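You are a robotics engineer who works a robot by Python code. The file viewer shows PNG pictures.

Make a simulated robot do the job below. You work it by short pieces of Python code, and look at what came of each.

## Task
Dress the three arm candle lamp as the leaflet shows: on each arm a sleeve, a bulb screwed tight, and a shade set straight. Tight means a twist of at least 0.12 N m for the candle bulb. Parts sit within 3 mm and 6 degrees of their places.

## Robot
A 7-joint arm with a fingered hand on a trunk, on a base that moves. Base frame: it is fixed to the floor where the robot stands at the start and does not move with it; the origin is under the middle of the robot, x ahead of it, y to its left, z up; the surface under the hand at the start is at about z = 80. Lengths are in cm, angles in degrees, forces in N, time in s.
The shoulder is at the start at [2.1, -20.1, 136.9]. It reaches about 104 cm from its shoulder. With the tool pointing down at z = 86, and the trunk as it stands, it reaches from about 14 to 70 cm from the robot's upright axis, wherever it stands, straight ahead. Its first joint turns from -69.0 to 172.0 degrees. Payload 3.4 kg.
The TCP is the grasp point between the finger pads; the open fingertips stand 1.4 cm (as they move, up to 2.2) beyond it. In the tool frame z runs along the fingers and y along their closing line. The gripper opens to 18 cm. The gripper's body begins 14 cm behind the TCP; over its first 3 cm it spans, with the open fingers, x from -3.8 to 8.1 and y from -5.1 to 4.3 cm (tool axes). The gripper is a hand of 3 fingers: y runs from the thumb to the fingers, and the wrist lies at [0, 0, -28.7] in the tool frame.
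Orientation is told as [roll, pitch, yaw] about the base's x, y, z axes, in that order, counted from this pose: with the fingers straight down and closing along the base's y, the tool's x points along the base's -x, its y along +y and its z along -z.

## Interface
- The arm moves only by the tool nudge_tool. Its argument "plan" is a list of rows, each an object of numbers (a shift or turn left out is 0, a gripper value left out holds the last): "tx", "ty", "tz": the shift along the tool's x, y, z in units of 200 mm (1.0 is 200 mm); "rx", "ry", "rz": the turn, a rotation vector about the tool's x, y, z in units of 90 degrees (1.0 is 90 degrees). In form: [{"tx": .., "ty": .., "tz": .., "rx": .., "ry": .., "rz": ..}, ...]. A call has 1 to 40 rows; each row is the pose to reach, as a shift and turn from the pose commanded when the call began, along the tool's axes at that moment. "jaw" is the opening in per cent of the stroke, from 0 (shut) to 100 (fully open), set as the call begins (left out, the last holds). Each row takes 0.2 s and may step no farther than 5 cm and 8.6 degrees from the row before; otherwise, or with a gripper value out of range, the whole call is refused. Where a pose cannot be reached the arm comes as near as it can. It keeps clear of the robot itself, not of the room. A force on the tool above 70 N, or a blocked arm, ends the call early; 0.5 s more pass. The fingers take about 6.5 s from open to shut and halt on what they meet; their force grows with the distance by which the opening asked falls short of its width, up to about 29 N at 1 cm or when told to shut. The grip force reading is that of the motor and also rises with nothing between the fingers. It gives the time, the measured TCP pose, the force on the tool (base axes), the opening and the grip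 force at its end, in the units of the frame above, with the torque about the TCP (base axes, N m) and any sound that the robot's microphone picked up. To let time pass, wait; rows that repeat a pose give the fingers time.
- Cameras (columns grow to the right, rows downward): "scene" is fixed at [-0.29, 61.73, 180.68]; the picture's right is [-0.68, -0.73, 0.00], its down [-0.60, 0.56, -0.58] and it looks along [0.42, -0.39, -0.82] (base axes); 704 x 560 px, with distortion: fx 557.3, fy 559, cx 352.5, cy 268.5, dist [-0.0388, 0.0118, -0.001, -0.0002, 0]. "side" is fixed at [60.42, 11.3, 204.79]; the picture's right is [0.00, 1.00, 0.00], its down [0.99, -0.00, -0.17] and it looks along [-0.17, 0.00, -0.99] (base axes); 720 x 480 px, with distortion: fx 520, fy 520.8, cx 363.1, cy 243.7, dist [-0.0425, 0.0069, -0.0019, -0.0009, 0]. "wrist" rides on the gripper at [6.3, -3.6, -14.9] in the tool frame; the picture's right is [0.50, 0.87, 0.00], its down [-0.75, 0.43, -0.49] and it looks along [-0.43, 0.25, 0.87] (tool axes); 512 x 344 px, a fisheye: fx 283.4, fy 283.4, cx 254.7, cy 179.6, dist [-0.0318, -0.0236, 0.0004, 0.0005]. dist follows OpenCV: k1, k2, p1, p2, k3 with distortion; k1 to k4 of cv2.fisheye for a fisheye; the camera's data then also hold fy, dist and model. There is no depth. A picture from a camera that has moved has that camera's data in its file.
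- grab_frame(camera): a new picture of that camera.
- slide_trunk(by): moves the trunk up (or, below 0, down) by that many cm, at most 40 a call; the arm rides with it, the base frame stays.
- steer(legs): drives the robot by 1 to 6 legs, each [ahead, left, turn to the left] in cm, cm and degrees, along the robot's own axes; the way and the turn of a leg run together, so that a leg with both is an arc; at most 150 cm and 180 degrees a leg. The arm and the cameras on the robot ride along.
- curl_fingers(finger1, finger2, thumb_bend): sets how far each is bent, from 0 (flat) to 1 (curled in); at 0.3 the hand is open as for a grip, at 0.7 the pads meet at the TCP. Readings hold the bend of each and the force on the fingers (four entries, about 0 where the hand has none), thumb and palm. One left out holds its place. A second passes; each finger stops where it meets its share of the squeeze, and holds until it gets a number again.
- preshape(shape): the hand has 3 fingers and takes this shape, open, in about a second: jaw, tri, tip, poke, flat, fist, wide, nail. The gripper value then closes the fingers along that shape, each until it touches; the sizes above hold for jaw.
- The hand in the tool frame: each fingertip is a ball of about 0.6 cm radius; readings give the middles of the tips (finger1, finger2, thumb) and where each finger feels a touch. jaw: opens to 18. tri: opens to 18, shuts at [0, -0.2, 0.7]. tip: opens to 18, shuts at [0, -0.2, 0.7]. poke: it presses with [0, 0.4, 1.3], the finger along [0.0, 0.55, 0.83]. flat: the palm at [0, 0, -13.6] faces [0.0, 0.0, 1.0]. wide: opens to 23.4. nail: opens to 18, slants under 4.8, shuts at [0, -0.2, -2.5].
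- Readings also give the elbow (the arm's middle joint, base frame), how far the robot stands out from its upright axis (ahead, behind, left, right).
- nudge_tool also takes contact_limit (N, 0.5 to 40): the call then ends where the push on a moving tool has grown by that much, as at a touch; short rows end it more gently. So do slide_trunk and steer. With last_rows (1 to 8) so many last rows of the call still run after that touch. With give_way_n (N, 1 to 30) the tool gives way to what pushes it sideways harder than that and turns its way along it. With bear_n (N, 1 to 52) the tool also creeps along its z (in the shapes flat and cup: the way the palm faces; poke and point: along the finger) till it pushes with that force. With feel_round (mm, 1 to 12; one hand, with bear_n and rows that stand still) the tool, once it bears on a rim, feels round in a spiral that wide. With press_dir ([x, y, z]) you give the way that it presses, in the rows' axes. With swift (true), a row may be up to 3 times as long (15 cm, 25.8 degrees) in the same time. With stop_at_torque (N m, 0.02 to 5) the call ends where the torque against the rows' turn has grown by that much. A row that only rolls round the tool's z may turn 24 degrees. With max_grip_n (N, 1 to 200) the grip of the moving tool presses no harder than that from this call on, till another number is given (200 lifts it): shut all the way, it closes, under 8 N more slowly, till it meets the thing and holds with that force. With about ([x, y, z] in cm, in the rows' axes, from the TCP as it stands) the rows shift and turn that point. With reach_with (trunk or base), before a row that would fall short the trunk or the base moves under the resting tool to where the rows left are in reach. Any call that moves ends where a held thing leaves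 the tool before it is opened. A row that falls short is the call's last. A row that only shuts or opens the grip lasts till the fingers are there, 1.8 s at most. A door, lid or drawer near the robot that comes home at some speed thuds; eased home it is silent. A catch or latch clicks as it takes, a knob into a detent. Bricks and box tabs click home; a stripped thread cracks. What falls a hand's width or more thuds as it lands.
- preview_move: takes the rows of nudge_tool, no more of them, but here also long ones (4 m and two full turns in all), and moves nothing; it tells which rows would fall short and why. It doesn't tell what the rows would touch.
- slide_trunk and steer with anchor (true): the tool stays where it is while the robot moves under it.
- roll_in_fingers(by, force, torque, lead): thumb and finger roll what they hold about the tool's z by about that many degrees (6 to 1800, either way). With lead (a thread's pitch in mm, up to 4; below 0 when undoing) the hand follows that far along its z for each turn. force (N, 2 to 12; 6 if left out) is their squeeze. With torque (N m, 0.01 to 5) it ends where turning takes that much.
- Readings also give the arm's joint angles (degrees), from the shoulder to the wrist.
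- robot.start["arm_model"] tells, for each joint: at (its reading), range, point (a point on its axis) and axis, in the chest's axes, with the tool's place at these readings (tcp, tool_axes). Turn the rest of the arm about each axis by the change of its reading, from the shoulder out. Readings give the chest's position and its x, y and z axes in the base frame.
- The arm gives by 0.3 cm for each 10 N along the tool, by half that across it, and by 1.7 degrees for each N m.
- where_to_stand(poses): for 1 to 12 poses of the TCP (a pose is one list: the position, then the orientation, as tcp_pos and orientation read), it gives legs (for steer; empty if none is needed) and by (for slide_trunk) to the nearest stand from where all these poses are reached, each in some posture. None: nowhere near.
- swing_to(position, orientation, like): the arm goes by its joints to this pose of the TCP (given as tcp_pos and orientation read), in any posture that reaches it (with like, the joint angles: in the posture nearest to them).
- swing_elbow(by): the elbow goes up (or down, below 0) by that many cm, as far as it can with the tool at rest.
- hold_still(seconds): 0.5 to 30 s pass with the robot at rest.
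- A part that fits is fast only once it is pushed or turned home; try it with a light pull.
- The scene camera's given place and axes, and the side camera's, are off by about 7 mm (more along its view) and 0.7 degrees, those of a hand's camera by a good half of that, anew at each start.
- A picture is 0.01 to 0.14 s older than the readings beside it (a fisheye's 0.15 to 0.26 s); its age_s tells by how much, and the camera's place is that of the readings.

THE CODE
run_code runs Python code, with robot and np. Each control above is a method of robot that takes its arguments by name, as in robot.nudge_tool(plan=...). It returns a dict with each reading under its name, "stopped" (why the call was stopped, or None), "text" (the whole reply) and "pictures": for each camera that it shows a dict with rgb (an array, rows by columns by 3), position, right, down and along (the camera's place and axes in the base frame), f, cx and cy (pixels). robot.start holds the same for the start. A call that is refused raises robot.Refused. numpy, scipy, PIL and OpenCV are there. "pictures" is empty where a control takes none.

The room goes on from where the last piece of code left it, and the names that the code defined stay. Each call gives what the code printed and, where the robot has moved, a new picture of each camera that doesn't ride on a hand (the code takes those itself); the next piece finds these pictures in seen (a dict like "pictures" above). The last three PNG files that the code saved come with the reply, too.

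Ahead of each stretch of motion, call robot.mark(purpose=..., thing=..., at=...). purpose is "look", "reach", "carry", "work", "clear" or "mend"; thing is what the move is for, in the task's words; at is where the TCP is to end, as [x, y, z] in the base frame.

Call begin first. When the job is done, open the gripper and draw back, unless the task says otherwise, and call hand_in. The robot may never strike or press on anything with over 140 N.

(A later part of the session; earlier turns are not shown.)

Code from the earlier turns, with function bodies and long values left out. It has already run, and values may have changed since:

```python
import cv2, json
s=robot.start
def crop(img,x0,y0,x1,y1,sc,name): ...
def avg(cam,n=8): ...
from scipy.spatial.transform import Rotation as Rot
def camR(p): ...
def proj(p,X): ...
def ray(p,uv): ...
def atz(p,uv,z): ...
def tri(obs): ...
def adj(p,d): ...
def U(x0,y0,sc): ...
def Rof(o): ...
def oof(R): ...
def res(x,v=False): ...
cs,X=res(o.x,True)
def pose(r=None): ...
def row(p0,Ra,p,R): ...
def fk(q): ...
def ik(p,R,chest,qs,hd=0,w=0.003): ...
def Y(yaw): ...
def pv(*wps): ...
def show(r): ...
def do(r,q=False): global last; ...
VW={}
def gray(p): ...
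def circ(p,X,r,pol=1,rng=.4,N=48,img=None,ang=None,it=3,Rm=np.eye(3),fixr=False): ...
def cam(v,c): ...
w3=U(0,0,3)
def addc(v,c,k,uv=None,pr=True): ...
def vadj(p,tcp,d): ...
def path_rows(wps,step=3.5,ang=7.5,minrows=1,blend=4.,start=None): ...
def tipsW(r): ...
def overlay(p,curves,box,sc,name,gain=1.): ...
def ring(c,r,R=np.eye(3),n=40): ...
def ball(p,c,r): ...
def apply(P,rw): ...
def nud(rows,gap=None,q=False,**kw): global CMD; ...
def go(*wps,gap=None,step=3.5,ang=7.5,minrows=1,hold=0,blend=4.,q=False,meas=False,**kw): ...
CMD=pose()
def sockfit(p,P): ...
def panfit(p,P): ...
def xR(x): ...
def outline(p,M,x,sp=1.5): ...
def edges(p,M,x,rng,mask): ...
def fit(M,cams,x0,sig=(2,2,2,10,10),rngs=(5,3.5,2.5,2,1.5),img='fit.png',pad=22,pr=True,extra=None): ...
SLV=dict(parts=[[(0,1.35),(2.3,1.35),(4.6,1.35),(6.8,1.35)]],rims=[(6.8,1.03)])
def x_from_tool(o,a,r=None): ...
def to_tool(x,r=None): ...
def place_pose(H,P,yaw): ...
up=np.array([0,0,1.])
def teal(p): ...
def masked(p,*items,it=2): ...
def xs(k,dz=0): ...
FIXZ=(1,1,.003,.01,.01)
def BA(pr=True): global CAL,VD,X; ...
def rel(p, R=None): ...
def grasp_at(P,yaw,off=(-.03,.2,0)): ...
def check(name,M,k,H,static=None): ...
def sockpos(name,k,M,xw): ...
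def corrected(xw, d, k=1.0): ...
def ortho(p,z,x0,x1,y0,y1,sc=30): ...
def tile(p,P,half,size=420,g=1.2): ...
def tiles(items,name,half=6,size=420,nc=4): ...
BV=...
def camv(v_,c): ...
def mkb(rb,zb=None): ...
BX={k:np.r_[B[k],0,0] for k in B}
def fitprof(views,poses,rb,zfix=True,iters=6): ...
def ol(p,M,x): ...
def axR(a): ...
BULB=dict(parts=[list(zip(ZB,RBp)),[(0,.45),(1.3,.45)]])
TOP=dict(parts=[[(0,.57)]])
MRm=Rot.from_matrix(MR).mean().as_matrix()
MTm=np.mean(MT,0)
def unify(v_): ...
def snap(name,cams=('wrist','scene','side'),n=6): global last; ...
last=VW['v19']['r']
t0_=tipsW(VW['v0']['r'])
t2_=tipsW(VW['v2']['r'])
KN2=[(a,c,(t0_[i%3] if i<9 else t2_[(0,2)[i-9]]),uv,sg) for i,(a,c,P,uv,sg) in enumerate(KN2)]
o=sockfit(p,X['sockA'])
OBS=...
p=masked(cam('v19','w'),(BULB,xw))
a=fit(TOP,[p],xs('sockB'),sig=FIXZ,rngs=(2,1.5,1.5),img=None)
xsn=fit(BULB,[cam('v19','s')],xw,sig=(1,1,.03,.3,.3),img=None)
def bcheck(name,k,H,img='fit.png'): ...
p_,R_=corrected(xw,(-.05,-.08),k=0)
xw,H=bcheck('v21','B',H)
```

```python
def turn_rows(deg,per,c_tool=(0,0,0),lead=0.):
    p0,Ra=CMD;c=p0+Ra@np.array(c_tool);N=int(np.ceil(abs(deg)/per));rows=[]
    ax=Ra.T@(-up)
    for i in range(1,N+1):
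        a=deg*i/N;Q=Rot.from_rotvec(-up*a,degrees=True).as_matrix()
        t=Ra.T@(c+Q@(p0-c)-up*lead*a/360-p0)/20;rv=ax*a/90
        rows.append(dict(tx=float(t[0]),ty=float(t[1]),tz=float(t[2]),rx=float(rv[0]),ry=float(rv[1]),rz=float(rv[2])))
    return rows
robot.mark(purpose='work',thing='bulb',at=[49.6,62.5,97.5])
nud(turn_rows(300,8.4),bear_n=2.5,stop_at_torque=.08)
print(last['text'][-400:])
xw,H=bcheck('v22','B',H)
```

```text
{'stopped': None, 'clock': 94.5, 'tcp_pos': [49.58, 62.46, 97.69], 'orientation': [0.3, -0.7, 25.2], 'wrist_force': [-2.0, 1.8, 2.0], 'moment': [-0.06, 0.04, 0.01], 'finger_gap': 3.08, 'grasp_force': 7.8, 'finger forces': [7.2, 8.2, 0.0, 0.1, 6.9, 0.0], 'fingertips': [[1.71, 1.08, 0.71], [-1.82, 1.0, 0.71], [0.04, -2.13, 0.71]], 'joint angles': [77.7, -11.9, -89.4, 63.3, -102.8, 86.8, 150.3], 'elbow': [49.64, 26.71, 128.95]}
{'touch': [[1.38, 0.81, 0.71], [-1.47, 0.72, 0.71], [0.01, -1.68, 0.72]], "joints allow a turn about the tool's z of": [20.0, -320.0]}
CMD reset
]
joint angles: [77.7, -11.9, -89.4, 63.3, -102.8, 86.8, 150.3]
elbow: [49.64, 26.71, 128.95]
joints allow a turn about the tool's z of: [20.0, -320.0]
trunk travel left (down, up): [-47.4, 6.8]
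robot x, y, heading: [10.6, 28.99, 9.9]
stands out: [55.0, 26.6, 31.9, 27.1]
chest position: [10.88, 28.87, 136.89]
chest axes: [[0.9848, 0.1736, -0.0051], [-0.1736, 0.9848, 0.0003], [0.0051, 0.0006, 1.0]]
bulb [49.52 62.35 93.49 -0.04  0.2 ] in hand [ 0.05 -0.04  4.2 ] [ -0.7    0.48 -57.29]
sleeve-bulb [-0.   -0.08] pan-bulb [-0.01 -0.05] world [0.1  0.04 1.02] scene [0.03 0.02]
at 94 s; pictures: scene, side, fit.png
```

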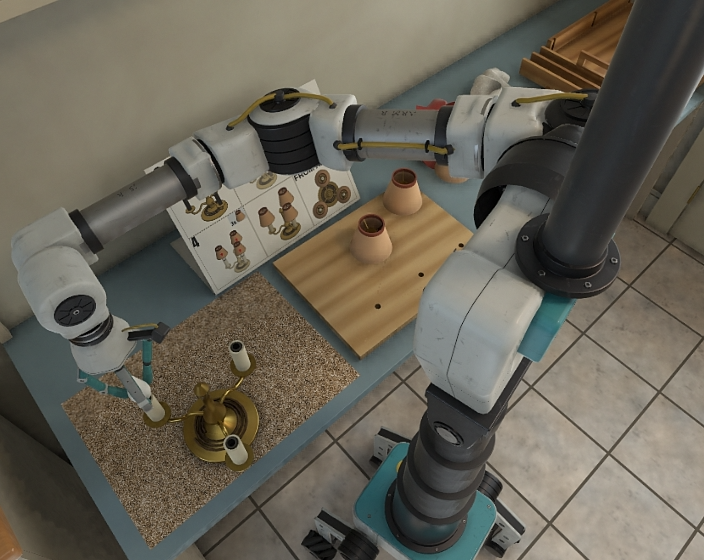

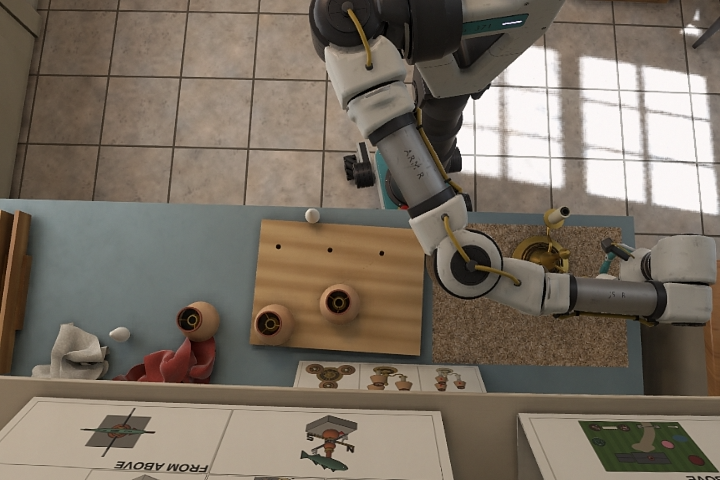

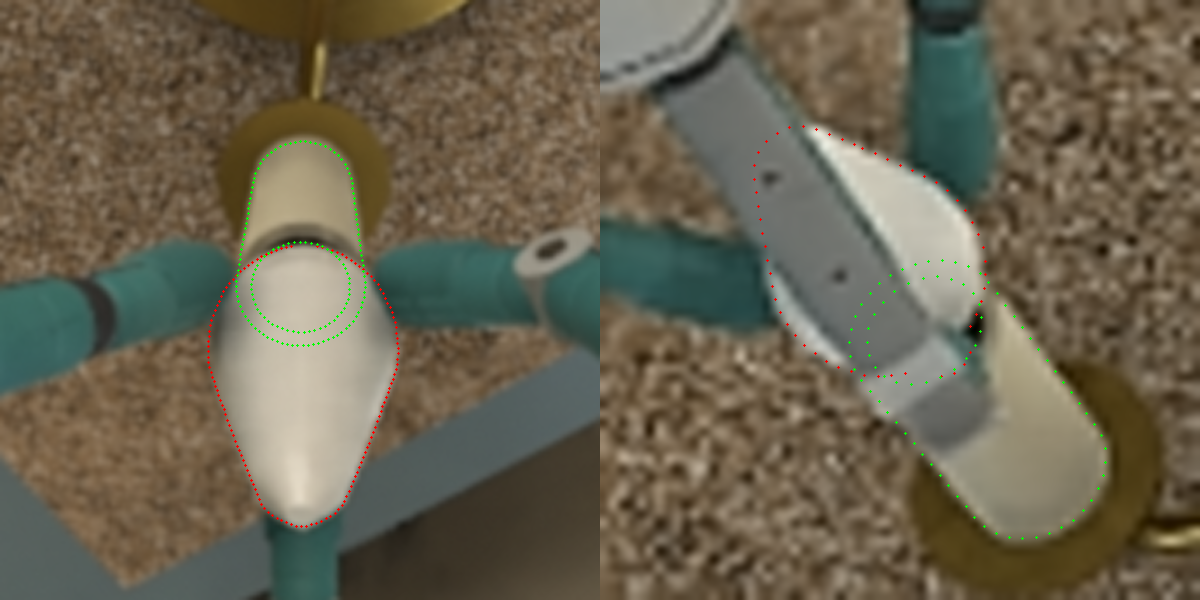

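```python
def lampshift(v_):
    out=[]
    for k in 'ABC':
        c=proj(cam('v0','s'),X['pan'+k])[0].astype(int)
        out.append(panfit(cam(v_,'s'),X['pan'+k])[0][:2]-panfit(cam('v0','s'),X['pan'+k])[0][:2])
    a=gray(VW['v0']['s'])[395:440,195:262].astype(np.float32);b=gray(VW[v_]['s'])[395:440,195:262].astype(np.float32)
    try: print('lamp base px shift',cv2.findTransformECC(a,b,np.eye(2,3,dtype=np.float32),cv2.MOTION_TRANSLATION)[1][:,2],end=' ')
    except Exception: pass
    print('pans',out)
lampshift('v22')
def rewind(deg):
    nud([{}],gap=4.3,q=True)
    N=int(np.ceil(deg/22));nud([dict(rz=-deg*i/N/90) for i in range(1,N+1)],q=True)
rewind(305)
xw,H=bcheck('v23','B',H);show(last)
```

```text
lamp base px shift [-0.04 -0.45] pans [array([-0.04,  0.01]), array([-0.03,  0.01]), array([ 0.01, -0.01])]
bulb [49.65 62.4  93.44  1.11 -0.01] in hand [-0.03 -0.01  4.18] [ -1.02   1.2  -57.28]
sleeve-bulb [-0.01 -0.04] pan-bulb [ 0.03 -0.03] world [-0.04 -0.02  1.08] scene [ 0.05 -0.02]
{'stopped': None, 'clock': 99.4, 'tcp_pos': array([49.61, 62.39, 97.62]), 'orientation': array([  0.65,  -0.06, -29.86]), 'wrist_force': [-0.5, -0.3, -0.4], 'moment': [0.0, 0.02, 0.01], 'finger_gap': 4.44, 'grasp_force': 0.1, 'finger forces': [0.0, 0.0, 0.0, 0.1, 0.1, 0.0], 'fingertips': [[2.44, 1.47, 0.74], [-2.51, 1.26, 0.68], [0.01, -2.81, 0.66]], 'joint angles': [83.5, -12.5, -98.1, 62.9, -93.3, 80.6, -154.1], 'elbow': [50.17, 26.95, 132.16]}
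{"joints allow a turn about the tool's z of": [330.0, -10.0]}
at 99 s; pictures: scene, side, fit.png
```

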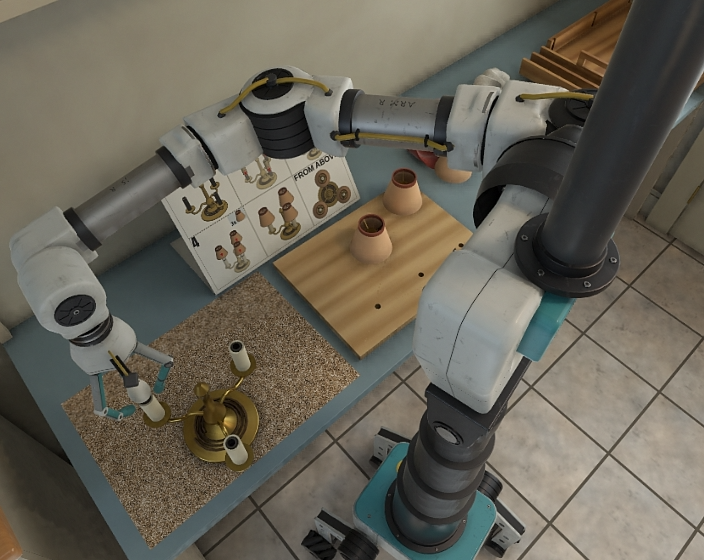

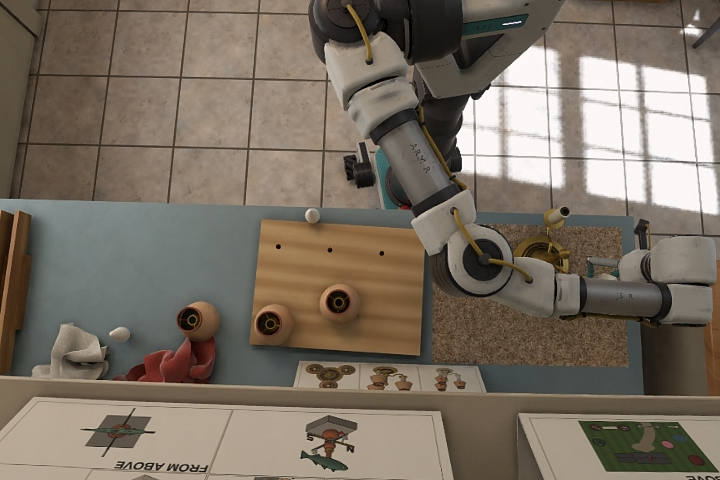

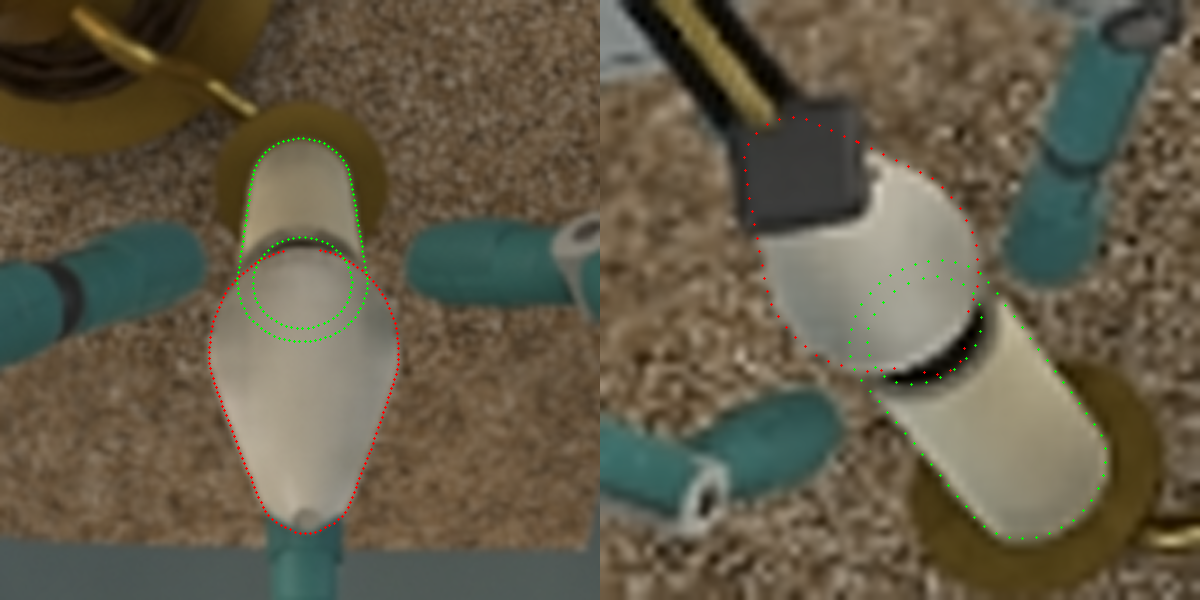

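```python
nud([{}],gap=0,max_grip_n=7.5)
nud(turn_rows(305,8.0),bear_n=2.5,stop_at_torque=.08)
xw,H=bcheck('v24','B',H);lampshift('v24')
```

```text
{'stopped': None, 'clock': 100.8, 'tcp_pos': [49.67, 62.48, 97.52], 'orientation': [0.7, -0.1, -30.0], 'wrist_force': [0.5, 0.4, -0.2], 'moment': [-0.03, 0.01, -0.01], 'finger_gap': 3.31, 'grasp_force': 8.0, 'finger forces': [5.8, 6.1, 0.1, 0.0, 6.1, 0.1], 'fingertips': [[1.81, 1.12, 0.63], [-1.8, 1.04, 0.62], [0.01, -2.0, 0.67]], 'joint angles': [83.5, -12.5, -98.1, 62.9, -93.3, 80.6, -153.9], 'elbow': [50.17, 26.95, 132.16]}
{'mean force': [0.24, -0.15, -0.11], 'touch': [[1.36, 0.82, 0.57], [-1.36, 0.87, 0.68], [0.05, -1.68, 0.56]], "joints allow a turn about the tool's z of": [330.0, -10.0]}
{'stopped': None, 'clock': 109.2, 'tcp_pos': [49.63, 62.41, 97.2], 'orientation': [0.8, -0.1, 24.8], 'wrist_force': [1.2, 1.8, 3.4], 'moment': [-0.02, -0.03, 0.03], 'finger_gap': 3.27, 'grasp_force': 7.8, 'finger forces': [6.2, 6.6, 0.1, 0.0, 6.2, 0.0], 'fingertips': [[1.81, 1.12, 0.63], [-1.8, 1.04, 0.62], [0.01, -2.0, 0.67]], 'joint angles': [80.2, -12.0, -93.9, 62.6, -97.6, 83.2, 150.4], 'elbow': [50.26, 26.54, 130.05]}
{'touch': [[1.36, 0.7, 0.58], [-1.4, 0.82, 0.62], [-0.03, -1.67, 0.56]], "joints allow a turn about the tool's z of": [20.0, -320.0]}
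CMD reset
bulb [49.58 62.46 93.07  0.83  1.48] in hand [ 0.04 -0.05  4.17] [ -1.4    1.84 -57.25]
sleeve-bulb [-0.   -0.07] pan-bulb [-0.01 -0.03] world [ 0.04 -0.07  1.44] scene [-0.07  0.1 ]
lamp base px shift [-0.03 -0.45] pans [array([-0.02,  0.01]), array([-0.02,  0.01]), array([-0.02, -0.  ])]
at 109 s; pictures: scene, side, fit.png
```

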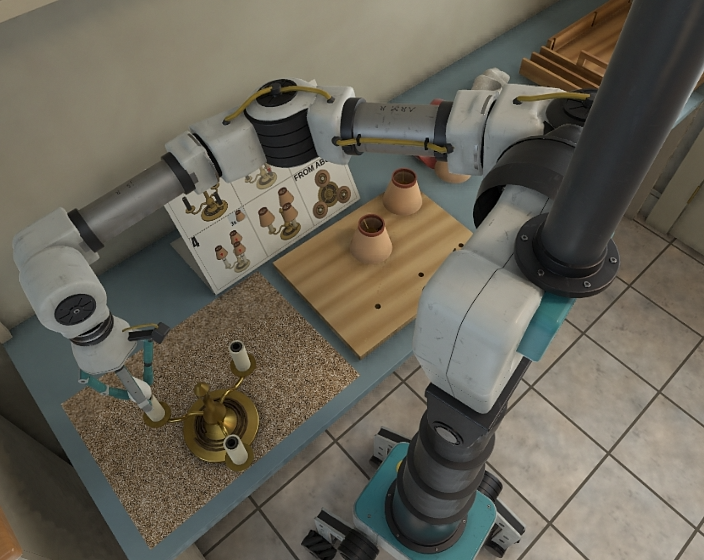

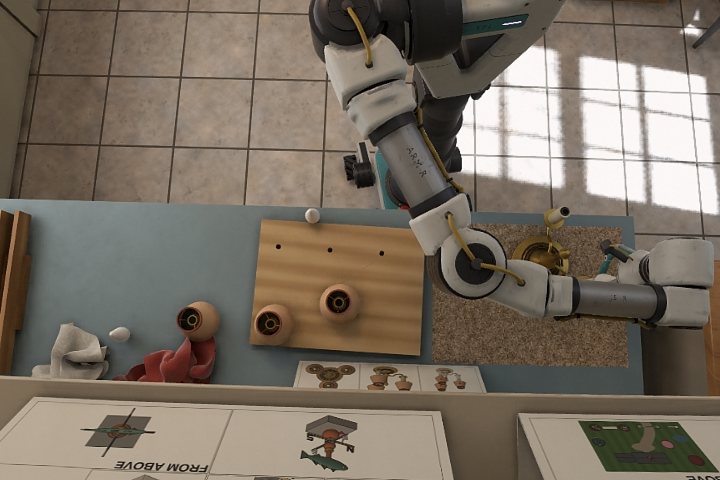

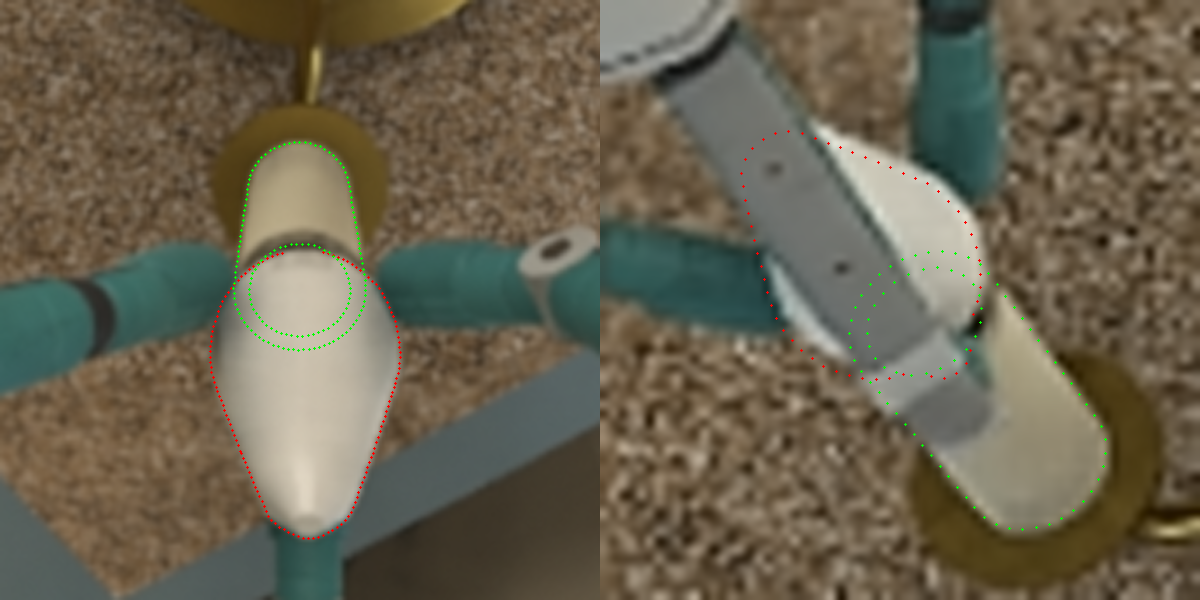

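```python
rewind(185)
xw,H=bcheck('v25','B',H,img='a.png')
print('scene z',fit(BULB,[cam('v25','s')],np.r_[X['sockB'][:2],93.2,0,0],sig=(.02,.02,1,.01,.01),img=None))
assert np.linalg.norm(H[0][:2])<.25
nud([{}],gap=0,max_grip_n=7.5)
nud(turn_rows(185,5.0),bear_n=2.,stop_at_torque=.1)
xw,H=bcheck('v26','B',H);lampshift('v26')
```

```text
bulb [49.83 62.61 93.01 -3.32 -7.58] in hand [ 0.37 -0.07  4.14] [ -6.9    4.1  -56.73]
sleeve-bulb [-0.14 -0.33] pan-bulb [-0.18 -0.32] world [-0.21 -0.22  1.5 ] scene [-0.32 -0.53]
fit [49.62 62.39 93.27  0.    0.  ] sd [0.02 0.02 0.1  0.01 0.01] med 0.11 [48]
scene z [49.62 62.39 93.27  0.    0.  ]
Traceback (most recent call last):
  File "code48", line 5, in <module>
    assert np.linalg.norm(H[0][:2])<.25
           ^^^^^^^^^^^^^^^^^^^^^^^^^^^^
AssertionError
at 113 s; pictures: scene, side, a.png
```

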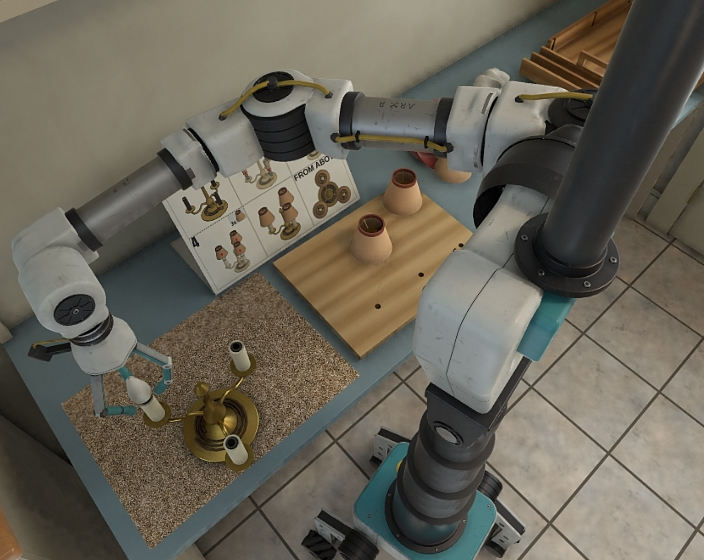

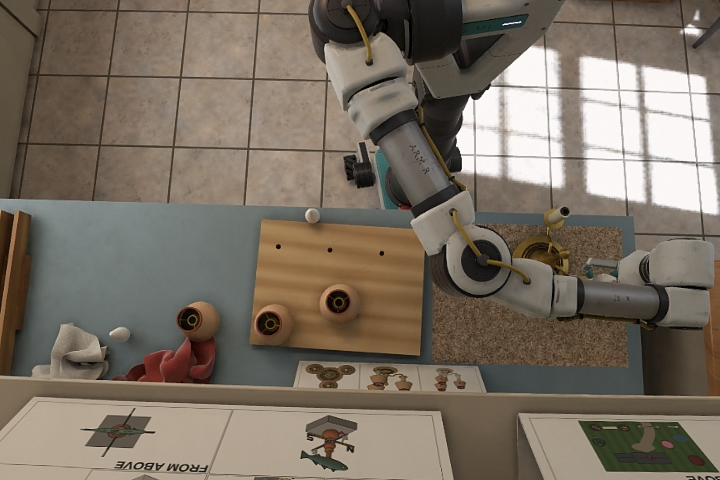

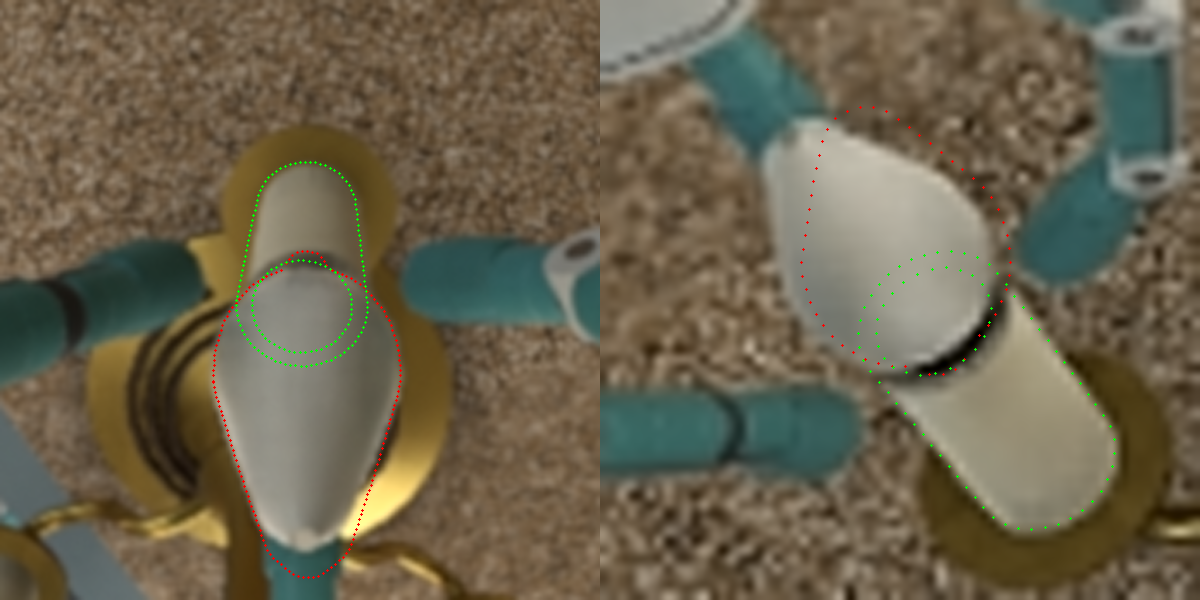

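```python
def upright(name,k,z):
    x=fit(BULB,[cam(name,'w')],np.r_[X['sock'+k][:2],z,0,0],sig=(1,1,.05,.01,.01),rngs=(3,2,1.5),img=None,pr=False);Hn=to_tool(x);print('upright fit',x,Hn[0]);return Hn
H=upright('v25','B',93.15)
assert np.linalg.norm(H[0][:2])<.25
nud([{}],gap=0,max_grip_n=7.5)
nud(turn_rows(185,5.0),bear_n=2.,stop_at_torque=.1)
v=snap('v26',('wrist','scene'));lampshift('v26')
```

```text
upright fit [49.65 62.2  93.21 -0.   -0.  ] [0.01 0.19 3.94]
{'stopped': None, 'clock': 114.8, 'tcp_pos': [49.64, 62.29, 97.02], 'orientation': [-0.7, -0.1, -150.0], 'wrist_force': [1.0, 0.0, 0.3], 'moment': [0.01, -0.02, -0.01], 'finger_gap': 2.9, 'grasp_force': 5.2, 'finger forces': [5.2, 4.7, 0.0, 0.0, 4.9, 0.1], 'fingertips': [[1.79, 1.06, 0.74], [-1.75, 0.94, 0.66], [0.05, -1.98, 0.68]], 'joint angles': [82.6, -12.4, -97.7, 62.1, -93.3, 80.7, -34.8], 'elbow': [49.92, 27.2, 131.38]}
{'mean force': [0.05, 0.25, -0.03], 'touch': [[1.35, 0.83, 0.55], [-1.39, 0.91, 0.59], [-0.01, -1.6, 0.61]], "joints allow a turn about the tool's z of": [210.0, -130.0]}
{'stopped': None, 'clock': 122.8, 'tcp_pos': [49.65, 62.26, 96.85], 'orientation': [-0.8, 0.5, 24.9], 'wrist_force': [2.5, 0.1, 2.5], 'moment': [0.01, -0.01, 0.03], 'finger_gap': 2.83, 'grasp_force': 7.4, 'finger forces': [6.7, 6.9, 0.0, 0.1, 6.3, 0.0], 'fingertips': [[1.69, 0.98, 0.73], [-1.75, 0.94, 0.66], [-0.02, -1.86, 0.69]], 'joint angles': [80.8, -13.3, -95.3, 60.7, -96.7, 83.7, 150.0], 'elbow': [49.42, 27.51, 130.4]}
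{'touch': [[1.44, 0.95, 0.6], [-1.38, 0.86, 0.66], [0.03, -1.54, 0.58]], "joints allow a turn about the tool's z of": [20.0, -320.0]}
CMD reset
lamp base px shift [-0.05 -0.48] pans [array([-0.02,  0.01]), array([-0.03,  0.01]), array([-0.03, -0.  ])]
at 123 s; pictures: scene, side
```

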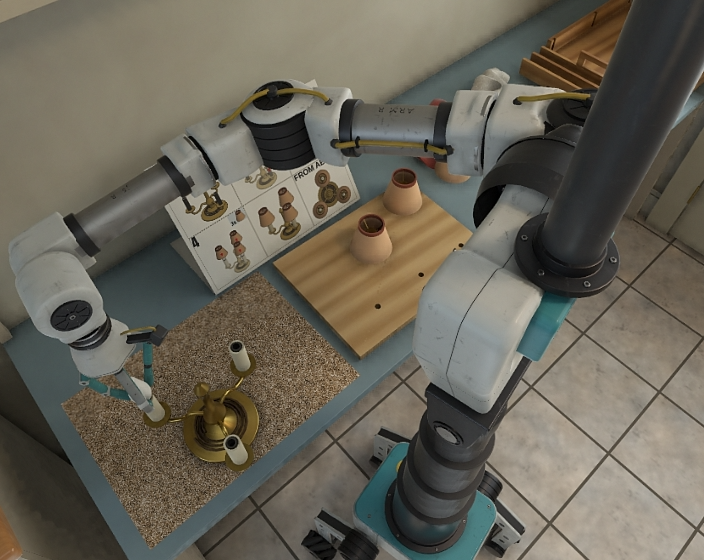

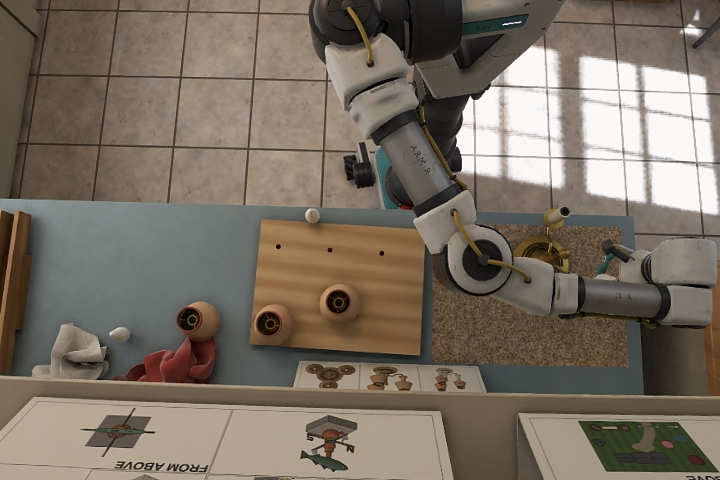

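```python
for v_ in ('v21','v22','v23','v24','v25','v26'):
    print(v_,fit(dict(parts=BULB['parts'][:1]),[cam(v_,'s')],np.r_[X['sockB'][:2],93.4,0,0],sig=(.02,.02,1,.01,.01),rngs=(2.5,2,1.5),img=None,pr=False),VW[v_]['r']['tcp_pos'])
xx=np.r_[X['sockB'][:2],93.3,0,0]
tiles([(cam(v_,'s'),xx[:3]+3*up,[ol(cam(v_,'s'),BULB,xx)]) for v_ in ('v21','v23','v25','v22','v24','v26')],'a.png',half=4,size=520,nc=3)
```

```text
v21 [49.62 62.39 93.65  0.   -0.  ] [49.61 62.53 97.89]
v22 [49.62 62.39 93.46  0.    0.  ] [49.51 62.36 97.7 ]
v23 [49.62 62.39 93.47  0.    0.  ] [49.61 62.39 97.62]
v24 [49.62 62.39 93.28 -0.    0.  ] [49.62 62.47 97.24]
v25 [49.62 62.39 93.26  0.    0.  ] [49.58 62.32 97.15]
v26 [49.62 62.39 93.12 -0.    0.  ] [49.62 62.32 96.86]
at 123 s; pictures: a.png
```

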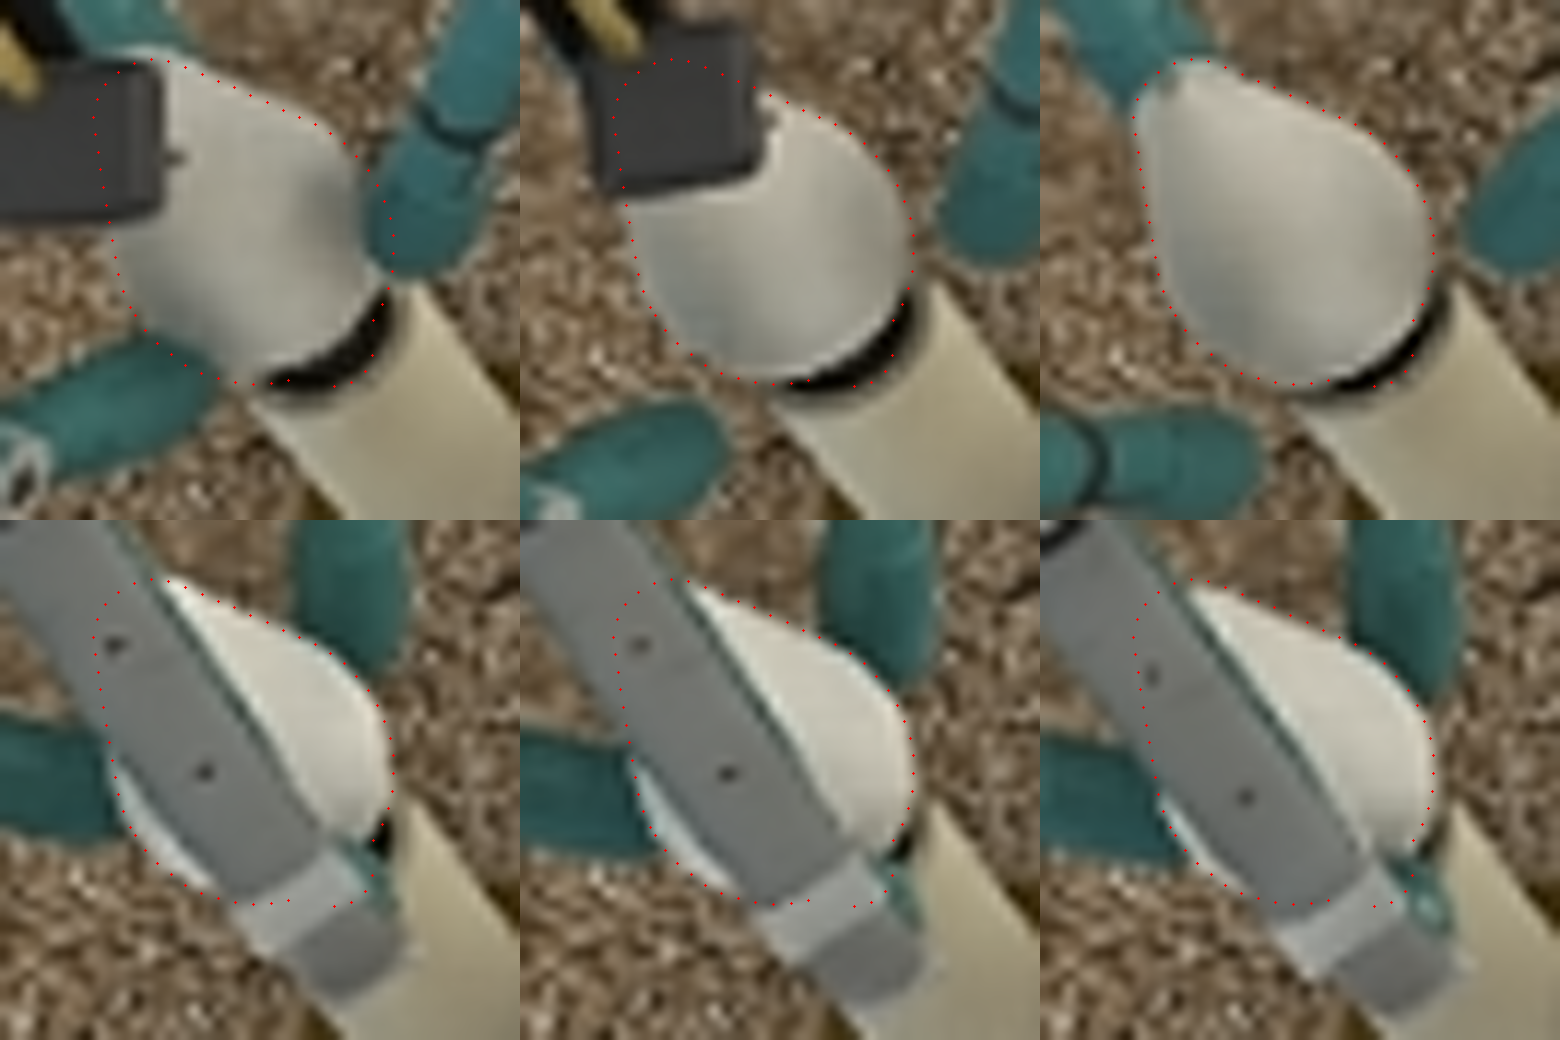

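```python
def rewind(deg,rise=0.):
    nud([{}],gap=4.3,q=True)
    N=int(np.ceil(deg/22))
    try: nud([dict(rz=-deg*i/N/90,tz=-rise*i/N/20) for i in range(1,N+1)],q=True)
    except robot.Refused as e:
        print(e);nud([dict(rz=-8/90,tz=-rise/20)]+[dict(rz=-(8+(deg-8)*i/N)/90,tz=-rise/20) for i in range(1,N+1)],q=True)
rewind(305,.5)
v=snap('v27',('wrist','scene'));H=upright('v27','B',93.12)
assert np.linalg.norm(H[0][:2])<.3
nud([{}],gap=0,max_grip_n=7.5)
nud(turn_rows(240,6.0),bear_n=2.,stop_at_torque=.1)
v=snap('v28',('wrist','scene'));lampshift('v28')
def bz(v_,k): 
    z=fit(dict(parts=BULB['parts'][:1]),[cam(v_,'s')],np.r_[X['sock'+k][:2],93.2,0,0],sig=(.02,.02,1,.01,.01),rngs=(2.5,2,1.5),img=None,pr=False)[2];print('bulb z',round(z,2));return z
bz('v28','B')
```

```text
upright fit [49.54 62.44 93.15  0.   -0.  ] [0.03 0.18 4.11]
{'stopped': None, 'clock': 128.6, 'tcp_pos': [49.61, 62.34, 97.21], 'orientation': [-0.9, -0.4, -30.2], 'wrist_force': [-0.4, 0.2, 0.0], 'moment': [-0.04, -0.02, 0.02], 'finger_gap': 3.14, 'grasp_force': 7.0, 'finger forces': [6.2, 6.0, 0.1, 0.0, 5.9, 0.0], 'fingertips': [[1.79, 1.0, 0.69], [-1.96, 1.09, 0.68], [0.04, -2.06, 0.62]], 'joint angles': [83.9, -13.8, -99.5, 60.8, -91.6, 81.0, -154.7], 'elbow': [49.71, 27.87, 132.23]}
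{'mean force': [-0.08, 0.09, 0.02], 'touch': [[1.47, 0.74, 0.68], [-1.47, 0.9, 0.76], [-0.02, -1.64, 0.56]], "joints allow a turn about the tool's z of": [330.0, -10.0]}
{'stopped': None, 'clock': 137.2, 'tcp_pos': [49.52, 62.34, 97.1], 'orientation': [-1.0, -0.6, 90.1], 'wrist_force': [2.0, 0.3, 0.8], 'moment': [-0.02, -0.02, 0.05], 'finger_gap': 3.11, 'grasp_force': 7.9, 'finger forces': [5.8, 7.1, 0.2, 0.0, 7.8, 0.0], 'fingertips': [[1.79, 1.0, 0.69], [-1.91, 1.03, 0.66], [-0.02, -2.11, 0.73]], 'joint angles': [82.8, -12.3, -97.8, 63.6, -95.0, 80.6, 86.8], 'elbow': [50.47, 27.04, 131.65]}
{'touch': [[1.37, 0.71, 0.61], [-1.54, 0.81, 0.61], [-0.12, -1.62, 0.73]], "joints allow a turn about the tool's z of": [80.0, -250.0]}
CMD reset
lamp base px shift [-0.04 -0.47] pans [array([-0.02,  0.01]), array([-0.03,  0.01]), array([-0.02, -0.  ])]
bulb z 92.98
at 137 s; pictures: scene, side
```

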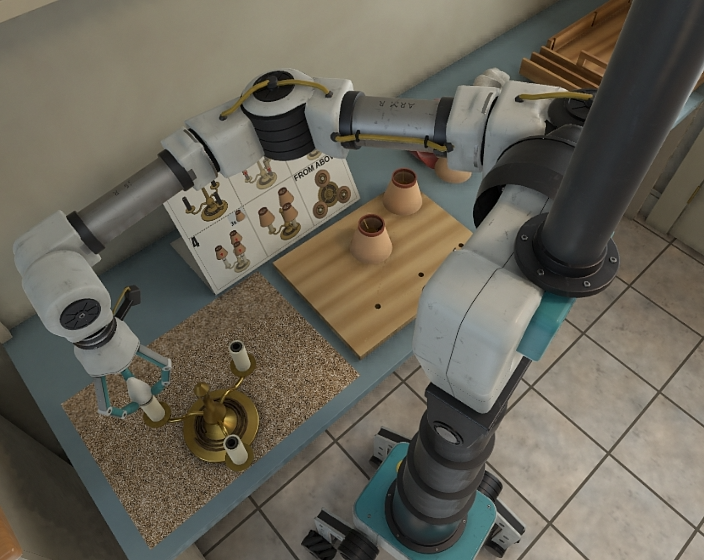

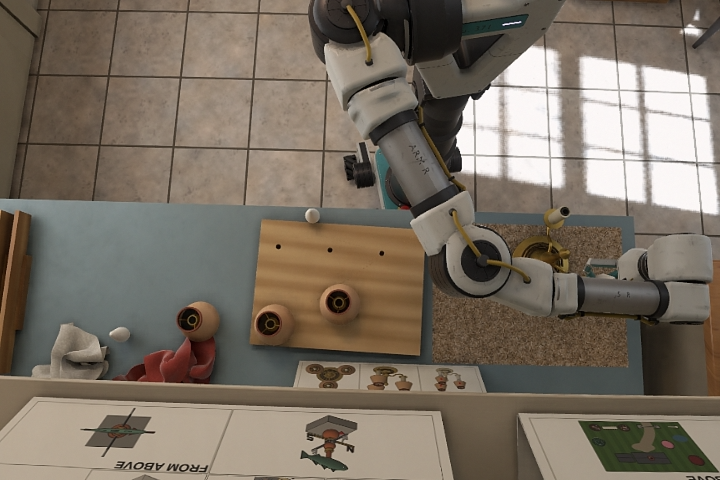

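```python
nud(turn_rows(70,3.0),bear_n=2.,stop_at_torque=.11)
v=snap('v29',('wrist','scene'));lampshift('v29');bz('v29','B')
```

```text
{'stopped': 'stopped in row 16: the torque grew by the amount asked; the commanded pose is now the measured one', 'clock': 141.7, 'tcp_pos': [49.45, 62.32, 96.94], 'orientation': [-1.2, -0.2, 45.5], 'wrist_force': [0.3, -0.6, 0.8], 'moment': [-0.03, 0.01, 0.16], 'finger_gap': 3.09, 'grasp_force': 6.9, 'finger forces': [5.4, 7.5, 0.0, 0.0, 7.3, 0.0], 'fingertips': [[1.68, 0.93, 0.66], [-1.92, 1.04, 0.75], [-0.02, -2.11, 0.73]], 'joint angles': [82.2, -13.3, -97.3, 62.0, -95.5, 82.1, 130.8], 'elbow': [49.54, 27.48, 131.81]}
{'touch': [[1.4, 0.77, 0.58], [-1.63, 0.8, 0.58], [0.03, -1.67, 0.59]], "joints allow a turn about the tool's z of": [40.0, -300.0], 'stopped in row 16': 'the torque grew by the amount asked; the commanded pose is now the measured one'}
CMD reset
lamp base px shift [-0.04 -0.48] pans [array([-0.02,  0.01]), array([-0.04,  0.  ]), array([-0.02, -0.  ])]
bulb z 92.94
at 142 s; pictures: scene, side
```

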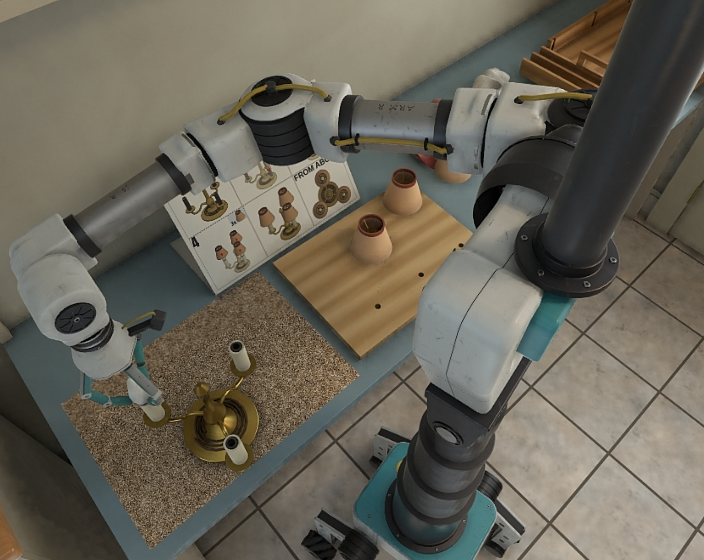

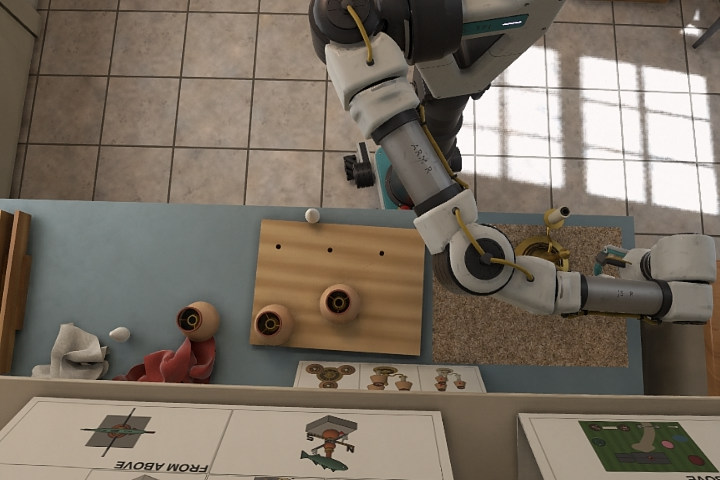

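```python
def torque(n=3):
    global last
    t=[]
    for i in range(n):
        r=robot.hold_still(seconds=.5);t.append(r['moment'][2])
    print('torque',t,{k:v for k,v in r.items() if k not in s and k not in('pictures','touch')});return np.mean(t)
torque()
```

```text
torque [0.1, 0.14, 0.18] {'mean force': [0.54, 0.28, 0.26]}
at 143 s; pictures: scene, side
```

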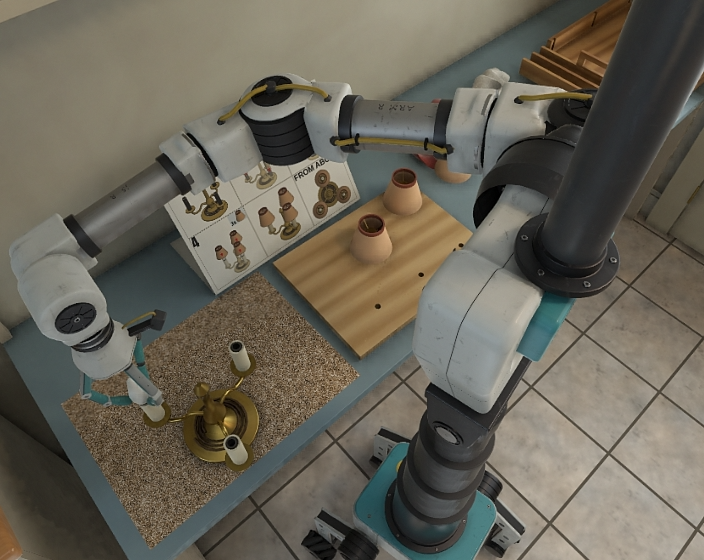

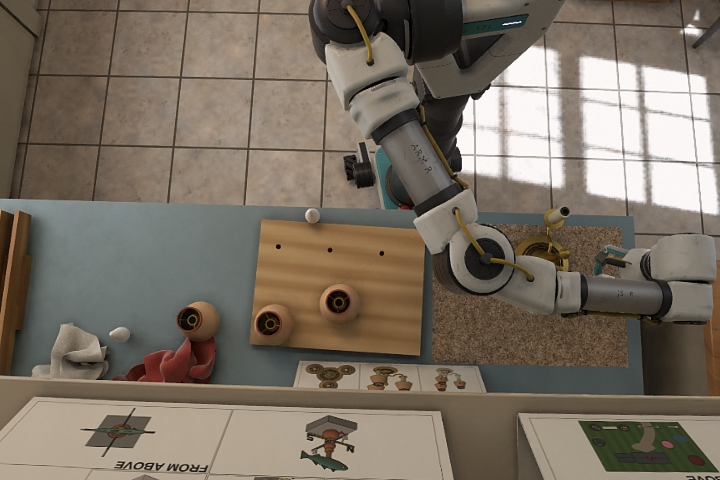

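```python
nud(turn_rows(6,1.0),stop_at_torque=.06)
torque()
```

```text
{'stopped': None, 'clock': 144.8, 'tcp_pos': [49.44, 62.34, 96.93], 'orientation': [-1.4, -0.3, 39.8], 'wrist_force': [-0.2, -0.4, 0.6], 'moment': [0.01, -0.04, 0.22], 'finger_gap': 3.14, 'grasp_force': 7.0, 'finger forces': [5.7, 7.7, 0.0, 0.1, 7.3, 0.0], 'fingertips': [[1.76, 0.93, 0.7], [-1.9, 1.19, 0.63], [-0.02, -2.11, 0.73]], 'joint angles': [82.2, -13.6, -97.3, 61.7, -95.6, 82.4, 136.5], 'elbow': [49.56, 27.52, 131.39]}
{'touch': [[1.3, 0.81, 0.62], [-1.57, 0.79, 0.62], [-0.06, -1.61, 0.58]], "joints allow a turn about the tool's z of": [30.0, -300.0]}
torque [0.17, 0.19, 0.14] {'mean force': [0.71, 1.2, 0.09]}
at 146 s; pictures: scene, side
```

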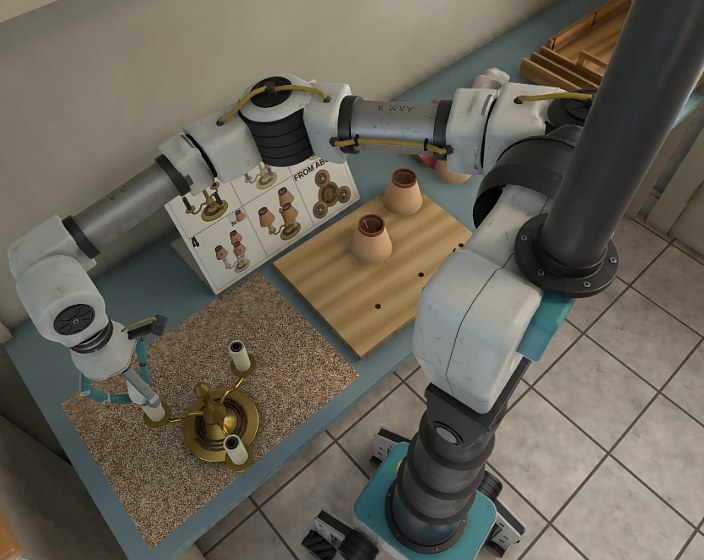

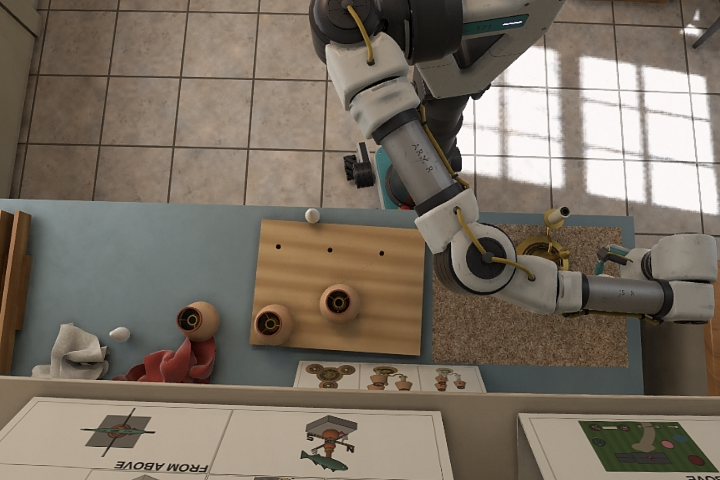

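```python
for k in ('b2','b3'): BX[k]=fit(BULB,[camv(v_,c) for v_,c,kk in BV if kk==k],BX[k],sig=(1,1,.1,.01,.01),img=None)
p_,R_=CMD
g=BX['b2'][:3]
wps=[(np.r_[p_[:2],105.5],Y(45)),([50,28,103],Y(110)),([38,3,95],Y(175)),(np.r_[g[:2],92],Y(195)),(np.r_[g[:2],88],Y(200))]
r=pv(*wps,(np.r_[g[:2],84.2],Y(200)),(np.r_[g[:2],90],Y(200)),([42,15,100],Y(210)),([40,35,106],Y(215)),([33.8,56.4,104],Y(215)))
```

```text
fit [32.17 -0.45 79.86 -0.   -0.  ] sd [0.03 0.04 0.04 0.01 0.01] med 0.19 [44, 31, 51, 80, 73]
fit [ 60.45 -44.56  79.88  -0.     0.  ] sd [0.03 0.03 0.05 0.01 0.01] med 0.17 [40, 30, 44, 84]
every row is in reach
at 146 s; pictures: scene, side
```

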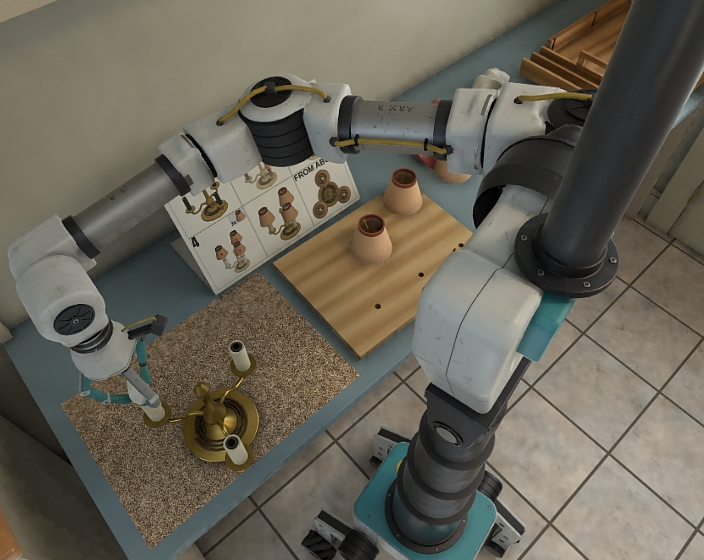

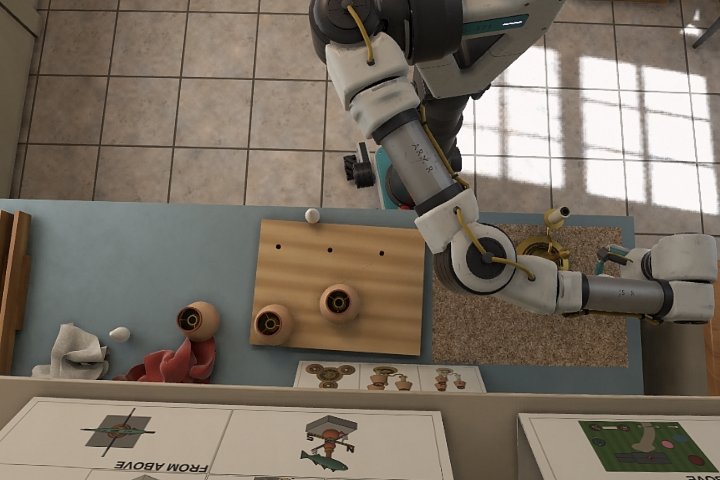

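```python
robot.mark(purpose='clear',thing='bulb',at=[49.5,62.4,105.5])
nud([{}],gap=5.2,q=True)
robot.mark(purpose='reach',thing='bulb',at=[32.2,-.4,84.2])
wps=[(np.r_[p_[:2],105.5],Y(45)),([50,28,103],Y(110)),([38,3,96],Y(175)),(np.r_[g[:2],93.5],Y(195)),(np.r_[g[:2],88],Y(200))]
go(*wps,blend=4,step=4,ang=8.3)
v=snap('v30')
x=fit(BULB,[cam('v30','w')],BX['b2']+[0,0,.15,0,0],sig=(1,1,.07,.01,.01));print(to_tool(x),CMD[0]-pose()[0])
crop(v['w']['rgb'],0,0,512,344,2,'w.png');bz('v30','B');lampshift('v30')
```

```text
{'stopped': None, 'clock': 153.6, 'tcp_pos': [32.24, -0.23, 87.95], 'orientation': [-0.1, 0.0, -160.1], 'wrist_force': [-0.8, -0.3, -0.2], 'moment': [0.01, -0.01, 0.0], 'finger_gap': 5.24, 'grasp_force': 0.0, 'finger forces': [0.1, 0.0, 0.0, 0.0, 0.1, 0.0], 'fingertips': [[2.77, 1.58, 0.64], [-2.8, 1.64, 0.7], [-0.04, -3.22, 0.68]], 'joint angles': [75.0, 94.5, -119.2, 139.0, -125.9, 61.9, -46.3], 'elbow': [22.06, -28.83, 135.32]}
{"joints allow a turn about the tool's z of": [220.0, -120.0]}
fit [32.34 -0.26 80.02  0.   -0.  ] sd [0.02 0.03 0.06 0.01 0.01] med 0.14 [104]
(array([0.14, 0.08, 7.91]), array([-0., -0., -1.])) [-0.03 -0.21  0.07]
bulb z 92.96
lamp base px shift [-0.06 -0.42] pans [array([-0.05,  0.01]), array([-0.03,  0.  ]), array([ 0.01, -0.01])]
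at 154 s; pictures: scene, side, fit.png, w.png
```

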